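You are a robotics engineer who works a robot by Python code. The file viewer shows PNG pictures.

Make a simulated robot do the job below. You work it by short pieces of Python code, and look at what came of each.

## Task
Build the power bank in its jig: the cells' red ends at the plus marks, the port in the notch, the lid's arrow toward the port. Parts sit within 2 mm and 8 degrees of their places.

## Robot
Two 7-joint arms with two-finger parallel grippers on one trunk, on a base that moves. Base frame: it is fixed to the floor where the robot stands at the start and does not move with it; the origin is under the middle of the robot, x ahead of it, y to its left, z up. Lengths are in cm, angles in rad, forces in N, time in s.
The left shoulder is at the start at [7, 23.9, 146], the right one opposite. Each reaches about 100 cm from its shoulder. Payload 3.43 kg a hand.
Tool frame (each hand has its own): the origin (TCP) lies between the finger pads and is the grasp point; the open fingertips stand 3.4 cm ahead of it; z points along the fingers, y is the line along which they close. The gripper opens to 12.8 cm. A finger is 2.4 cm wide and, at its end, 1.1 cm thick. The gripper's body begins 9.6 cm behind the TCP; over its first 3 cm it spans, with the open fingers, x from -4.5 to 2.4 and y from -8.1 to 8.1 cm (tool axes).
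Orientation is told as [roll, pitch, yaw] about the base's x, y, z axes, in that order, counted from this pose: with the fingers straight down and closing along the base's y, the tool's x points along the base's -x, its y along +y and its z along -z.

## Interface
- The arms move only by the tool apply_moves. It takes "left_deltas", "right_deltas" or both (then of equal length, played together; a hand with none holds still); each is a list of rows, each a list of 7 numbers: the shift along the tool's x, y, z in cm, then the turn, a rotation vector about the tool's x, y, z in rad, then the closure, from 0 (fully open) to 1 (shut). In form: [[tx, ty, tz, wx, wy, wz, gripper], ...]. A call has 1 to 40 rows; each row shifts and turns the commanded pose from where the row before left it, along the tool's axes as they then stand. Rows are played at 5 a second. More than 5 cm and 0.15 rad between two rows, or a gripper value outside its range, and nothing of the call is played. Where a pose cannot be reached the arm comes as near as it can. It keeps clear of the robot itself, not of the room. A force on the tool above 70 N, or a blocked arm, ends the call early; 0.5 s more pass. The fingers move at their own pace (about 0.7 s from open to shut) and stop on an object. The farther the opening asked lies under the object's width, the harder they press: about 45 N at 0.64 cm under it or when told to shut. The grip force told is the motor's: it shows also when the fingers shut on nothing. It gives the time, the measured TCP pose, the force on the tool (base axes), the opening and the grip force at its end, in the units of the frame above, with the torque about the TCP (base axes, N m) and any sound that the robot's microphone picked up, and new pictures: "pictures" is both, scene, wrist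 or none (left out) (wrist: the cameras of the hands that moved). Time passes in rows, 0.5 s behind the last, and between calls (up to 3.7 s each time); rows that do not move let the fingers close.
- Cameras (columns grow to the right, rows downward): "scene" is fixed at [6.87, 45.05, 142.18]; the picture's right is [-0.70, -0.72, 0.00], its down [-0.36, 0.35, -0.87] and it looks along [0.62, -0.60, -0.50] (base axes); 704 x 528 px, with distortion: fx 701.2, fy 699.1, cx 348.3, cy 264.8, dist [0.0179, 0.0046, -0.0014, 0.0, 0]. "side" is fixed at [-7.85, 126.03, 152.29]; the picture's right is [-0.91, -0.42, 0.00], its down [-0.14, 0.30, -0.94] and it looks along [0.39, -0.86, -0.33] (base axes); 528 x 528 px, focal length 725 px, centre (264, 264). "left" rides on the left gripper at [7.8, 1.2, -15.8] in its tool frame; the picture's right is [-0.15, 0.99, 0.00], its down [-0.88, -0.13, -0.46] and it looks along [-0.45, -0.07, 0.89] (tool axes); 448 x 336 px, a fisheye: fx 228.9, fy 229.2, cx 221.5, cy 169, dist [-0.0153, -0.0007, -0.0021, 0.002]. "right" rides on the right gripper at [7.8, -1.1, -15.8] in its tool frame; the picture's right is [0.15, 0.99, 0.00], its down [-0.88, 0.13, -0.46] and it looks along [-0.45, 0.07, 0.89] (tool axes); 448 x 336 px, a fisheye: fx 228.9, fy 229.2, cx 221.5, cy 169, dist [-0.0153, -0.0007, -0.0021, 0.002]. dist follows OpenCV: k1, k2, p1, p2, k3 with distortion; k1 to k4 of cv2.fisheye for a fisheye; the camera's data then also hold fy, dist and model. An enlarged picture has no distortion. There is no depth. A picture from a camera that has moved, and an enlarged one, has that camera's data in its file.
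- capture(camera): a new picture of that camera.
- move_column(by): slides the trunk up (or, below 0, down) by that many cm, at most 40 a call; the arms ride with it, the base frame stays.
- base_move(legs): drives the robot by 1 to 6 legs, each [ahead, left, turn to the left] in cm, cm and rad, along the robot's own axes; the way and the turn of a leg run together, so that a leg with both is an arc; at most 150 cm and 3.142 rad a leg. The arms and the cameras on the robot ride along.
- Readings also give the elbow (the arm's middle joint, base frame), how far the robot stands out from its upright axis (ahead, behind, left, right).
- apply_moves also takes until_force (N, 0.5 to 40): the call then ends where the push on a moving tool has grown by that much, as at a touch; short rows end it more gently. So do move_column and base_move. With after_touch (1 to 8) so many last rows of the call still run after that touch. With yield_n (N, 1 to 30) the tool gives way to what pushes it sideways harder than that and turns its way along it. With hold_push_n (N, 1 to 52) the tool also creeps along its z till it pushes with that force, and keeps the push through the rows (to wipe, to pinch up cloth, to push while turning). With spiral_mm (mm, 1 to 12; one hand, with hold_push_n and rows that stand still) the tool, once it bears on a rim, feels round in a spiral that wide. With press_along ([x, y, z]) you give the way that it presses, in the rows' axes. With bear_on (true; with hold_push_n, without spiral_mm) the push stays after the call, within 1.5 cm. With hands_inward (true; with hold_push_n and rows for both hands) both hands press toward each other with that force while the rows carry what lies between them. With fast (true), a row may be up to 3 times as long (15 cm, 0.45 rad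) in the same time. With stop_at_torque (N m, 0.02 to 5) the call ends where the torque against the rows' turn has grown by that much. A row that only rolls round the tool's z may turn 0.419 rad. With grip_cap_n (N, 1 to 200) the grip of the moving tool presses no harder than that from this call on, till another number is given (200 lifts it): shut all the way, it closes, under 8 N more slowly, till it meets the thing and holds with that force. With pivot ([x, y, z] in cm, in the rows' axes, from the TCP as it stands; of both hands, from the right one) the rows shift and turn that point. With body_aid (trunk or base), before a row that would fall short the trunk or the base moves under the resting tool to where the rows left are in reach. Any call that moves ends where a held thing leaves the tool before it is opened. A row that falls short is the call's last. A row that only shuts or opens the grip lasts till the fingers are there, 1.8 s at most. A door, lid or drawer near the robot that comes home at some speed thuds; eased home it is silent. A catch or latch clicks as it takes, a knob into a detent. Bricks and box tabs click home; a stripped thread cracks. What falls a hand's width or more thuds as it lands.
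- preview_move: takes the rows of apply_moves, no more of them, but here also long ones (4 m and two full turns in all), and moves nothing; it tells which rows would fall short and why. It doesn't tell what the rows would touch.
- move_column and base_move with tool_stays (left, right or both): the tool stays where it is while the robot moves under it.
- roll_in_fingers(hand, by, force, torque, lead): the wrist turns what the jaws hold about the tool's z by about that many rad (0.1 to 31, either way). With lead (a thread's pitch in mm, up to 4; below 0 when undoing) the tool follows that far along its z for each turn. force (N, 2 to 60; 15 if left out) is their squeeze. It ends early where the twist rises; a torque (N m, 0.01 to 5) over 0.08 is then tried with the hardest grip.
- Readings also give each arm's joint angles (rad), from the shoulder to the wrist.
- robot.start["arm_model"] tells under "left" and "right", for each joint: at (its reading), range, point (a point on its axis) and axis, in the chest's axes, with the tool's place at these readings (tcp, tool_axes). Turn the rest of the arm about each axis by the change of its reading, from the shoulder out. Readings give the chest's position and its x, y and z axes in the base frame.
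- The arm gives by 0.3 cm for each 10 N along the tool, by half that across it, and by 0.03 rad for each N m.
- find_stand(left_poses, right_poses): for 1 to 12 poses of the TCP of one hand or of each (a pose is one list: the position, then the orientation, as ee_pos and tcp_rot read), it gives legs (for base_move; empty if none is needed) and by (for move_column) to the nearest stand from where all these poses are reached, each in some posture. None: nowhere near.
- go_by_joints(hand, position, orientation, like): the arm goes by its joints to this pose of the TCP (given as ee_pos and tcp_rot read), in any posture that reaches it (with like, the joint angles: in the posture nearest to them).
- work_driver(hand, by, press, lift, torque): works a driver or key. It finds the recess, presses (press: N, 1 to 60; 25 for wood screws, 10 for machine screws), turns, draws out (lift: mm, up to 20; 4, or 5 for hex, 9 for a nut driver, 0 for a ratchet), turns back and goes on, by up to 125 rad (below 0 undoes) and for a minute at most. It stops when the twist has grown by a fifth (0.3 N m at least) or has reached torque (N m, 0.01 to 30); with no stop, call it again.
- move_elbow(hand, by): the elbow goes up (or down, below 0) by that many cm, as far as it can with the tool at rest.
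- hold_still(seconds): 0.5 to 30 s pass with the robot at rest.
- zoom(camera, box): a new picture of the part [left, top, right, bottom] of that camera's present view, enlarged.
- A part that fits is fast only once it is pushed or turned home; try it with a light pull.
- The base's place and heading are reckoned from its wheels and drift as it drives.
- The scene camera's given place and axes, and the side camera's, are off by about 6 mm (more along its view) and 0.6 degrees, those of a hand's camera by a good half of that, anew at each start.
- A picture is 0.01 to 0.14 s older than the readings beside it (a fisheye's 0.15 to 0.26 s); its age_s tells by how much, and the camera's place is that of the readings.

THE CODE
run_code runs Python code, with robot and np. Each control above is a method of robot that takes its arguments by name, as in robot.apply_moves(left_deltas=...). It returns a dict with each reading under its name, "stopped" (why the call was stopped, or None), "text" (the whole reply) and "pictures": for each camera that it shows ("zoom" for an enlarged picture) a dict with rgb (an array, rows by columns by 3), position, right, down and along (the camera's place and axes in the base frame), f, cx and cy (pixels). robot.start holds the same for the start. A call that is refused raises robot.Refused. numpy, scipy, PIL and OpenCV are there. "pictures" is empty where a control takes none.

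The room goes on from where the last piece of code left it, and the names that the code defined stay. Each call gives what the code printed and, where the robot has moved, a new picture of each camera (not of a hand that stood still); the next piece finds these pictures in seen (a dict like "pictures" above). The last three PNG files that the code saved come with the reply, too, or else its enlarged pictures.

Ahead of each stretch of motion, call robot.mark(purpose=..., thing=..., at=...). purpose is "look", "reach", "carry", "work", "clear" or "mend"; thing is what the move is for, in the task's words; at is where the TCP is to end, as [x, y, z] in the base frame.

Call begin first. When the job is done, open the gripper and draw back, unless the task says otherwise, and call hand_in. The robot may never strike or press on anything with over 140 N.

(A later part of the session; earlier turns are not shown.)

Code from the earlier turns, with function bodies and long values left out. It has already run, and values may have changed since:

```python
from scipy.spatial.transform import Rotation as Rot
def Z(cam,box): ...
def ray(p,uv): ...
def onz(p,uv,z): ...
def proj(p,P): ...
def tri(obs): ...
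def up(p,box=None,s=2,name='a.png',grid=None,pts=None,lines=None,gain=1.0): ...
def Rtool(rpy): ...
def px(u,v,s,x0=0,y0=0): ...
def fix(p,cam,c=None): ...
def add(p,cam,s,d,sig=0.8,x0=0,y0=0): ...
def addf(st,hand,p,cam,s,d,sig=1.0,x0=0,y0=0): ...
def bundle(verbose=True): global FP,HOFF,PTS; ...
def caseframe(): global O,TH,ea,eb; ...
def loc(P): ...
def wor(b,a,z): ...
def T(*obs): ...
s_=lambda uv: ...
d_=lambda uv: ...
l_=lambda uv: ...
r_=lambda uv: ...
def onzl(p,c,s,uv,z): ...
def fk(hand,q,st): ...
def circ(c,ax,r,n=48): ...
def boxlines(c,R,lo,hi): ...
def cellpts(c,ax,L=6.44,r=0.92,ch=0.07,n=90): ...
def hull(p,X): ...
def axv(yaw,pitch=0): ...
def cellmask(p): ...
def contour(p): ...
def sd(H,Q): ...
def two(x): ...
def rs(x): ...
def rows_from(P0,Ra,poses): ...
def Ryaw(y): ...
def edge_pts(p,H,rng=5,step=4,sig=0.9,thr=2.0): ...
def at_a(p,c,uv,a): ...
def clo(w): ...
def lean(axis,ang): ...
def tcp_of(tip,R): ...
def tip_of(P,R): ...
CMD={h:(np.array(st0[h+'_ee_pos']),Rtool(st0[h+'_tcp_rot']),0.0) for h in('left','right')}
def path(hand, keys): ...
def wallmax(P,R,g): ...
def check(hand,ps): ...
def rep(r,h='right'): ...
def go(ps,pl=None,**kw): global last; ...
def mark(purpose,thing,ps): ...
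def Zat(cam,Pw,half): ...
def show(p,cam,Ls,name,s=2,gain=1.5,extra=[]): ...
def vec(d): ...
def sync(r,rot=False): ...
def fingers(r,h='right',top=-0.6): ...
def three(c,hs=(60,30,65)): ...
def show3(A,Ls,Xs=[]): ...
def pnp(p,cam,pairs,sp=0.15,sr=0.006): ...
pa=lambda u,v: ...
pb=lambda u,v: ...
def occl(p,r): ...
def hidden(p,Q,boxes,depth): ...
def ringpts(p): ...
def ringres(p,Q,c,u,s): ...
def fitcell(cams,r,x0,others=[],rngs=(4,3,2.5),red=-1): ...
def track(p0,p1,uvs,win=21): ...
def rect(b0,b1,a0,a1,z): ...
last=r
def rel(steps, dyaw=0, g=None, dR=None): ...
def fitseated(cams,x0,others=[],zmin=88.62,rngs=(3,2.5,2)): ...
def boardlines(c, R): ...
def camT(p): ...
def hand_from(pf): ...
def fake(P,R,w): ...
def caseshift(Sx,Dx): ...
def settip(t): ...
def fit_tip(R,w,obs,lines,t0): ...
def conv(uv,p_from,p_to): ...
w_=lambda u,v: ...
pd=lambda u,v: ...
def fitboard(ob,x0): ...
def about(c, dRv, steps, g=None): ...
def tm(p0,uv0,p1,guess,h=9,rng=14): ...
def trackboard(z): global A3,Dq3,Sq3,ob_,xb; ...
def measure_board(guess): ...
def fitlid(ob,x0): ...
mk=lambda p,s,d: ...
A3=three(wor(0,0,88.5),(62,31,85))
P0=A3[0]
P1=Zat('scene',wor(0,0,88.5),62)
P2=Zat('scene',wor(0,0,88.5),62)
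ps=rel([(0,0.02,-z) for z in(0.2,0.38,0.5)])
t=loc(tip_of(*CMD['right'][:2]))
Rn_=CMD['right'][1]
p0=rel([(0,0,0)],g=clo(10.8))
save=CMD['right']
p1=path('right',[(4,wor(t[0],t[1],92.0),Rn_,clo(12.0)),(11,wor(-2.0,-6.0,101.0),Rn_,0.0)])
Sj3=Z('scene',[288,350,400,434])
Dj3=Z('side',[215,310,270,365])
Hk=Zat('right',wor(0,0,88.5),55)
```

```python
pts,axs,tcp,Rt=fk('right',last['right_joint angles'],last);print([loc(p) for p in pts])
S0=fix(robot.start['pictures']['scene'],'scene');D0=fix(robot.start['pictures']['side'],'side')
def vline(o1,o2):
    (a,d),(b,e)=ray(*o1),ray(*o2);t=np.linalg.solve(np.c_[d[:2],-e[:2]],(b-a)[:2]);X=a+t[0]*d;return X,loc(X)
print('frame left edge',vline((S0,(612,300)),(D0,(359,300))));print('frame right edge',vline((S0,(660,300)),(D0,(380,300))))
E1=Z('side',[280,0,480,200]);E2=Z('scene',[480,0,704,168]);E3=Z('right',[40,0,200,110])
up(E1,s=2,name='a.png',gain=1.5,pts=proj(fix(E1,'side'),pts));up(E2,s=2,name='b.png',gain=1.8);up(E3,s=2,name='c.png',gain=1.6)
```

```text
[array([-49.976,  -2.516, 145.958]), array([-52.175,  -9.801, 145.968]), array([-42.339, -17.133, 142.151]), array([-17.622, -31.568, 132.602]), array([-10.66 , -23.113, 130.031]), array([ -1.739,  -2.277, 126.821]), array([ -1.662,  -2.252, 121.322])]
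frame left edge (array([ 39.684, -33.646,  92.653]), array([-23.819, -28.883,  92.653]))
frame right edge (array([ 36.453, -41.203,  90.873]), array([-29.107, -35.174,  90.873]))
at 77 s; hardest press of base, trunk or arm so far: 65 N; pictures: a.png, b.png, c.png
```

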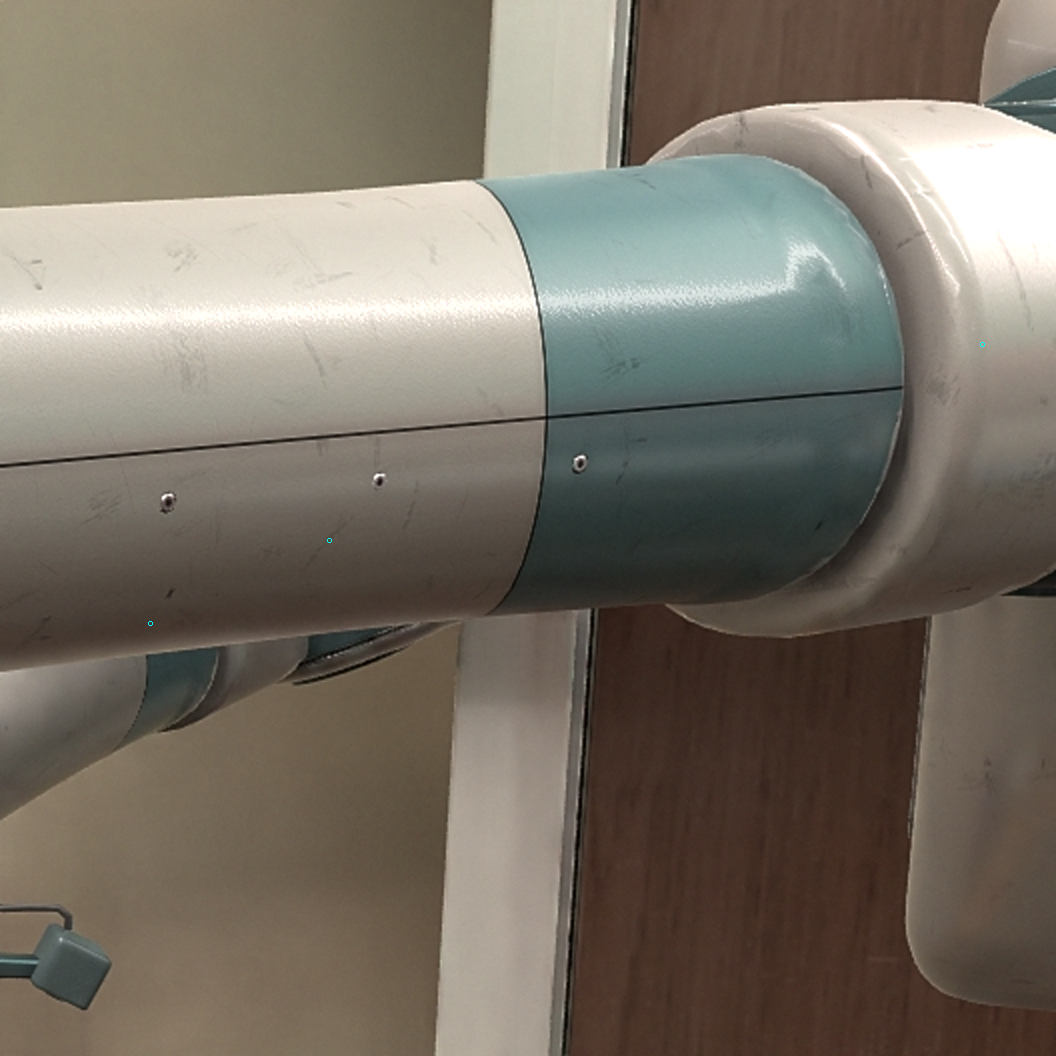

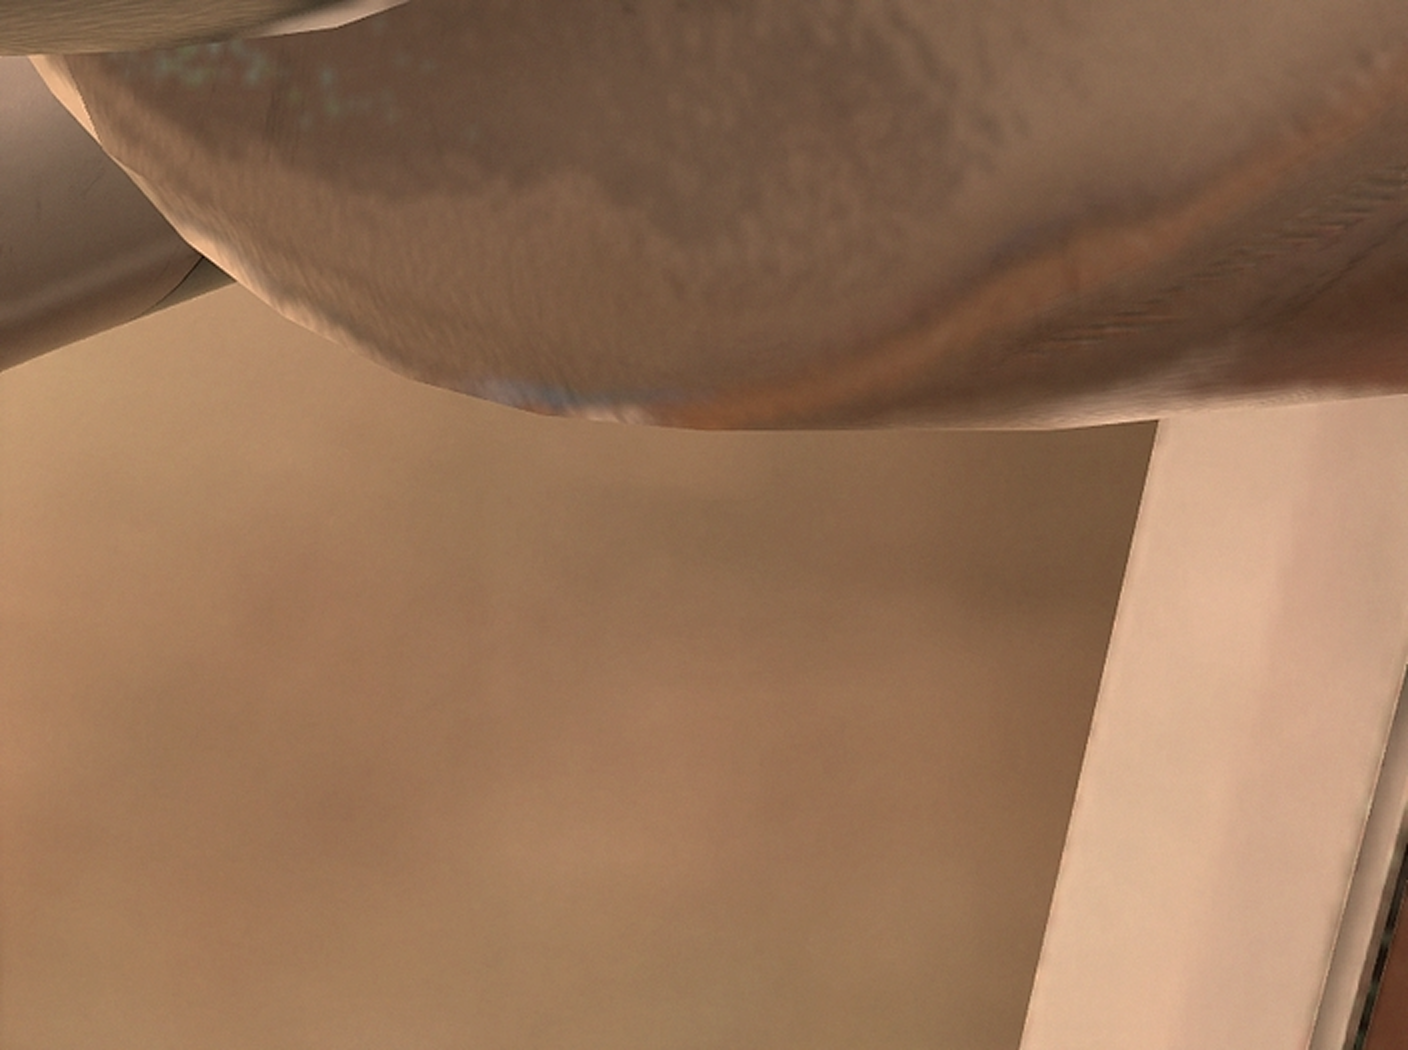

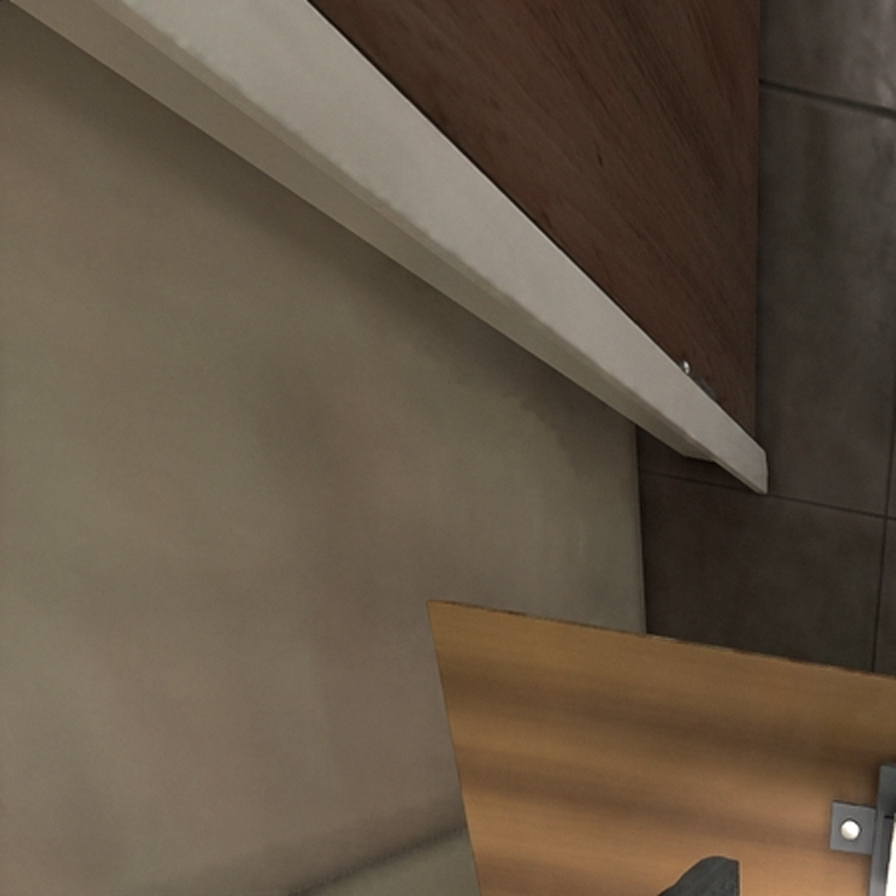

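```python
fr=[onzl(E3,'right',2,uv,0) for uv in((767,493),(768,451),(757,430),(645,630))];print(fr)
S_,E_,W_=pts[1],pts[3],pts[5];u=(W_-S_)/np.linalg.norm(W_-S_)
for a in(-0.4,-0.2,0,0.2,0.4):
    E=S_+Rot.from_rotvec(u*a).apply(E_-S_);Q=np.array([loc(S_+(E-S_)*s) for s in np.linspace(0,1,60)])
    print(a,loc(E),'axis to frame corner',np.linalg.norm(Q[:,:2]-fr[0][:2],axis=1).min().round(1))
```

```text
[array([-23.399, -33.246,   0.   ]), array([-28.34 , -33.221,   0.   ]), array([-30.471, -34.808,   0.   ]), array([ -2.57 , -51.863,   0.   ])]
-0.4 [-14.189 -29.572 142.43 ] axis to frame corner 7.5
-0.2 [-15.802 -31.087 137.585] axis to frame corner 5.7
0 [-17.622 -31.568 132.602] axis to frame corner 4.5
0.2 [-19.576 -30.996 127.681] axis to frame corner 4.0
0.4 [-21.586 -29.393 123.016] axis to frame corner 4.3
at 77 s; hardest press of base, trunk or arm so far: 65 N; pictures: none, as the robot has not moved
```

```python
robot.mark(purpose='mend',thing='right arm off the door frame',at=list(last['right_ee_pos']))
r=robot.move_elbow(hand='right',by=7);print(r['text']);last=r
pts,_,_,_=fk('right',r['right_joint angles'],r);Q=np.array([loc(pts[1]+(pts[3]-pts[1])*s) for s in np.linspace(0,1,60)]);print(np.linalg.norm(Q[:,:2]-fr[0][:2],axis=1).min())
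Sj4=Z('scene',[288,350,400,434]);Dj4=Z('side',[215,310,270,365]);Sq=fix(Sj4,'scene');Dq=fix(Dj4,'side')
print('change',tm(Sj3,px(931,166,2),Sj4,px(931,166,2))[0]-px(931,166,2))
xl=fitlid(mk(Sq,2,dict(B=(1160,305),C=(659,886),D=(229,713),ar0=(931,165),ar1=(821,199),ar2=(938,241)))+mk(Dq,2,dict(B=(822,273),C=(688,639),D=(260,607),ar0=(613,184),ar1=(543,217),ar2=(656,224))),[0,0,88.28,0,0,0])
up(Sj4,s=1,name='a.png',gain=1.4)
```

```text
time: 77.8
left_ee_pos: [50.02, 33.26, 120.25]
left_tcp_rot: [-0.001, 0.003, 0.0]
left_force: [0.0, -0.3, 0.1]
left_ft_torque: [0.01, -0.02, -0.02]
left_gripper_width: 12.78
left_grip_force: 0.1
left_joint angles: [1.525, 1.089, -1.567, 2.135, -1.609, 1.55, -2.096]
left_elbow: [29.65, 60.52, 144.96]
right_ee_pos: [53.77, -1.35, 102.83]
right_tcp_rot: [0.003, -0.009, 0.302]
right_force: [-0.1, 0.3, 0.7]
right_ft_torque: [0.0, -0.03, 0.01]
right_gripper_width: 12.8
right_grip_force: 0.1
right_joint angles: [1.449, 0.279, -1.941, 1.747, 1.36, -1.19, 1.23]
right_elbow: [48.49, -32.78, 139.32]
the right upper arm leant on something, up to 10 N
trunk travel left (down, up): [-93.9, 0.1]
robot x, y, heading: [0.17, 0.24, 0.001]
stands out: [59.1, 29.9, 67.8, 39.8]
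chest position: [0.6, 0.12, 145.8]
chest axes: [[1.0, 0.0014, -0.0041], [-0.0014, 1.0, -0.0015], [0.0041, 0.0015, 1.0]]
hardest press of base, trunk or arm so far: 65 N
stops so far: 1
6.401829950797624
change [0.006 0.027]
fit [-0.053 -0.004 88.355  0.003 -0.003 -0.005] rms 0.67
at 78 s; hardest press of base, trunk or arm so far: 65 N; pictures: scene, side, a.png
```

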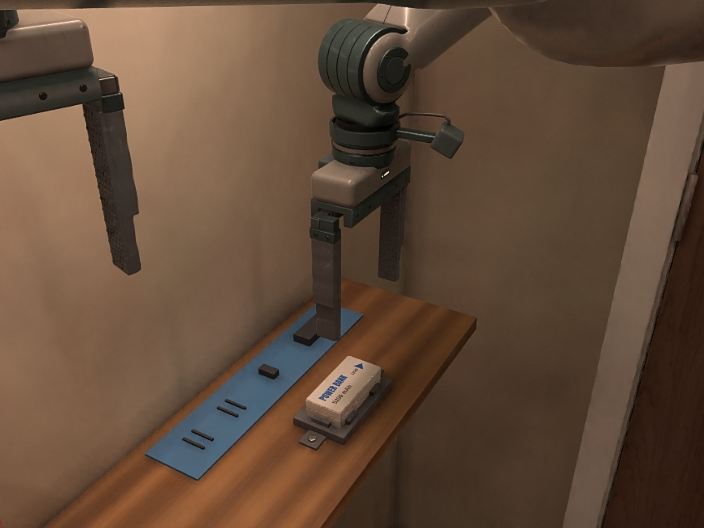

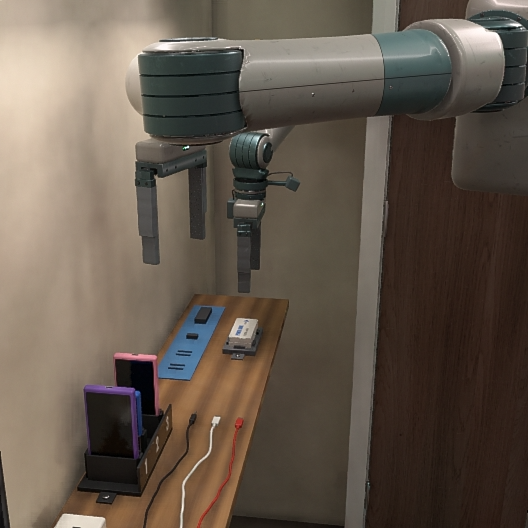

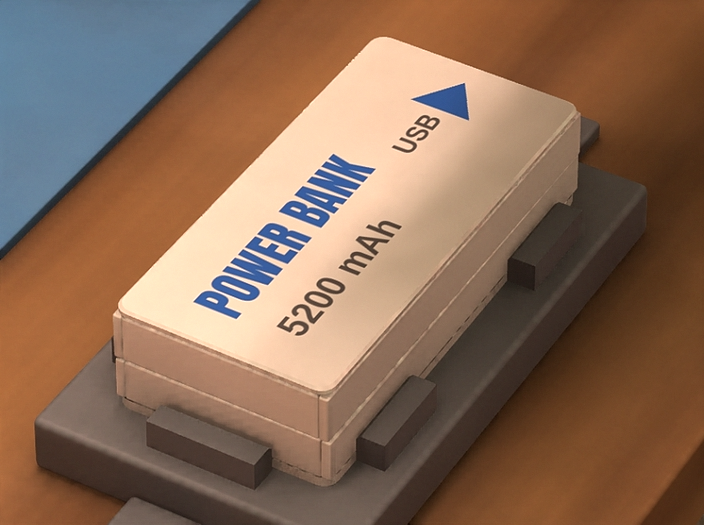

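```python
r=robot.hold_still(seconds=0.5);print(r['text'])
```

```text
time: 78.3
left_ee_pos: [50.03, 33.24, 120.26]
left_tcp_rot: [-0.001, 0.001, 0.0]
left_force: [0.7, -0.3, -0.2]
left_mean force: [-0.01, 0.27, 0.22]
left_ft_torque: [-0.03, -0.02, 0.0]
left_gripper_width: 12.78
left_grip_force: 0.0
left_joint angles: [1.525, 1.089, -1.567, 2.135, -1.609, 1.548, -2.096]
left_elbow: [29.65, 60.52, 144.96]
right_ee_pos: [53.77, -1.34, 102.83]
right_tcp_rot: [0.005, -0.007, 0.304]
right_force: [-0.1, -0.4, -0.7]
right_mean force: [0.58, -0.06, -0.33]
right_ft_torque: [-0.01, 0.01, 0.0]
right_gripper_width: 12.8
right_grip_force: 0.2
right_joint angles: [1.447, 0.279, -1.941, 1.745, 1.361, -1.19, 1.227]
right_elbow: [48.49, -32.78, 139.32]
trunk travel left (down, up): [-93.9, 0.1]
robot x, y, heading: [0.17, 0.24, 0.001]
stands out: [59.1, 29.9, 67.8, 39.8]
chest position: [0.6, 0.1, 145.8]
chest axes: [[1.0, 0.0014, -0.0041], [-0.0014, 1.0, -0.0014], [0.0041, 0.0014, 1.0]]
hardest press of base, trunk or arm so far: 65 N
stops so far: 1
at 78 s; hardest press of base, trunk or arm so far: 65 N; pictures: scene, side
```

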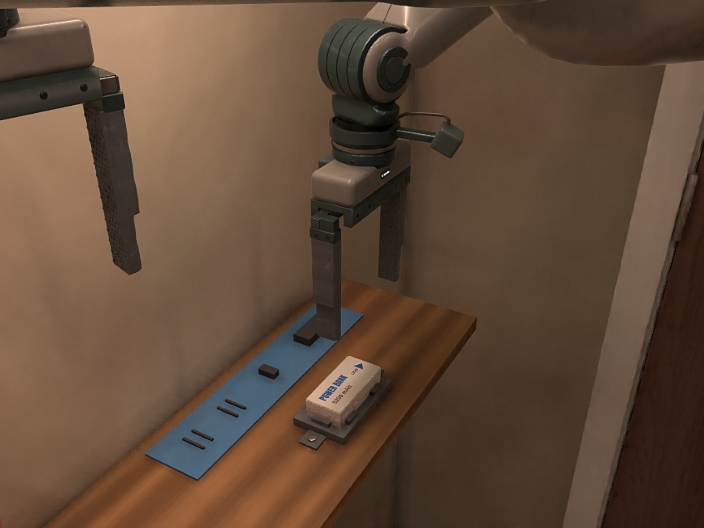

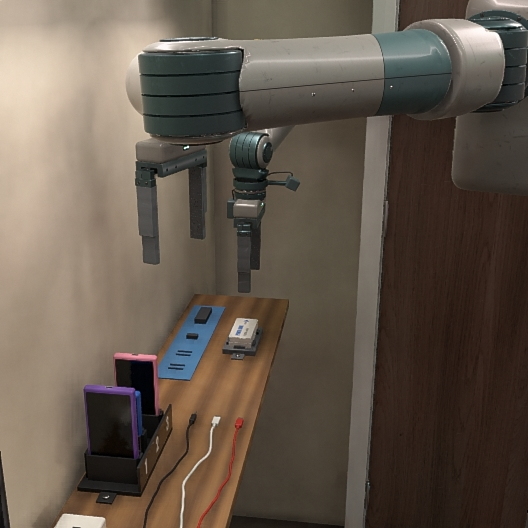

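Request:
hand_in()

```text
Handed in.
```

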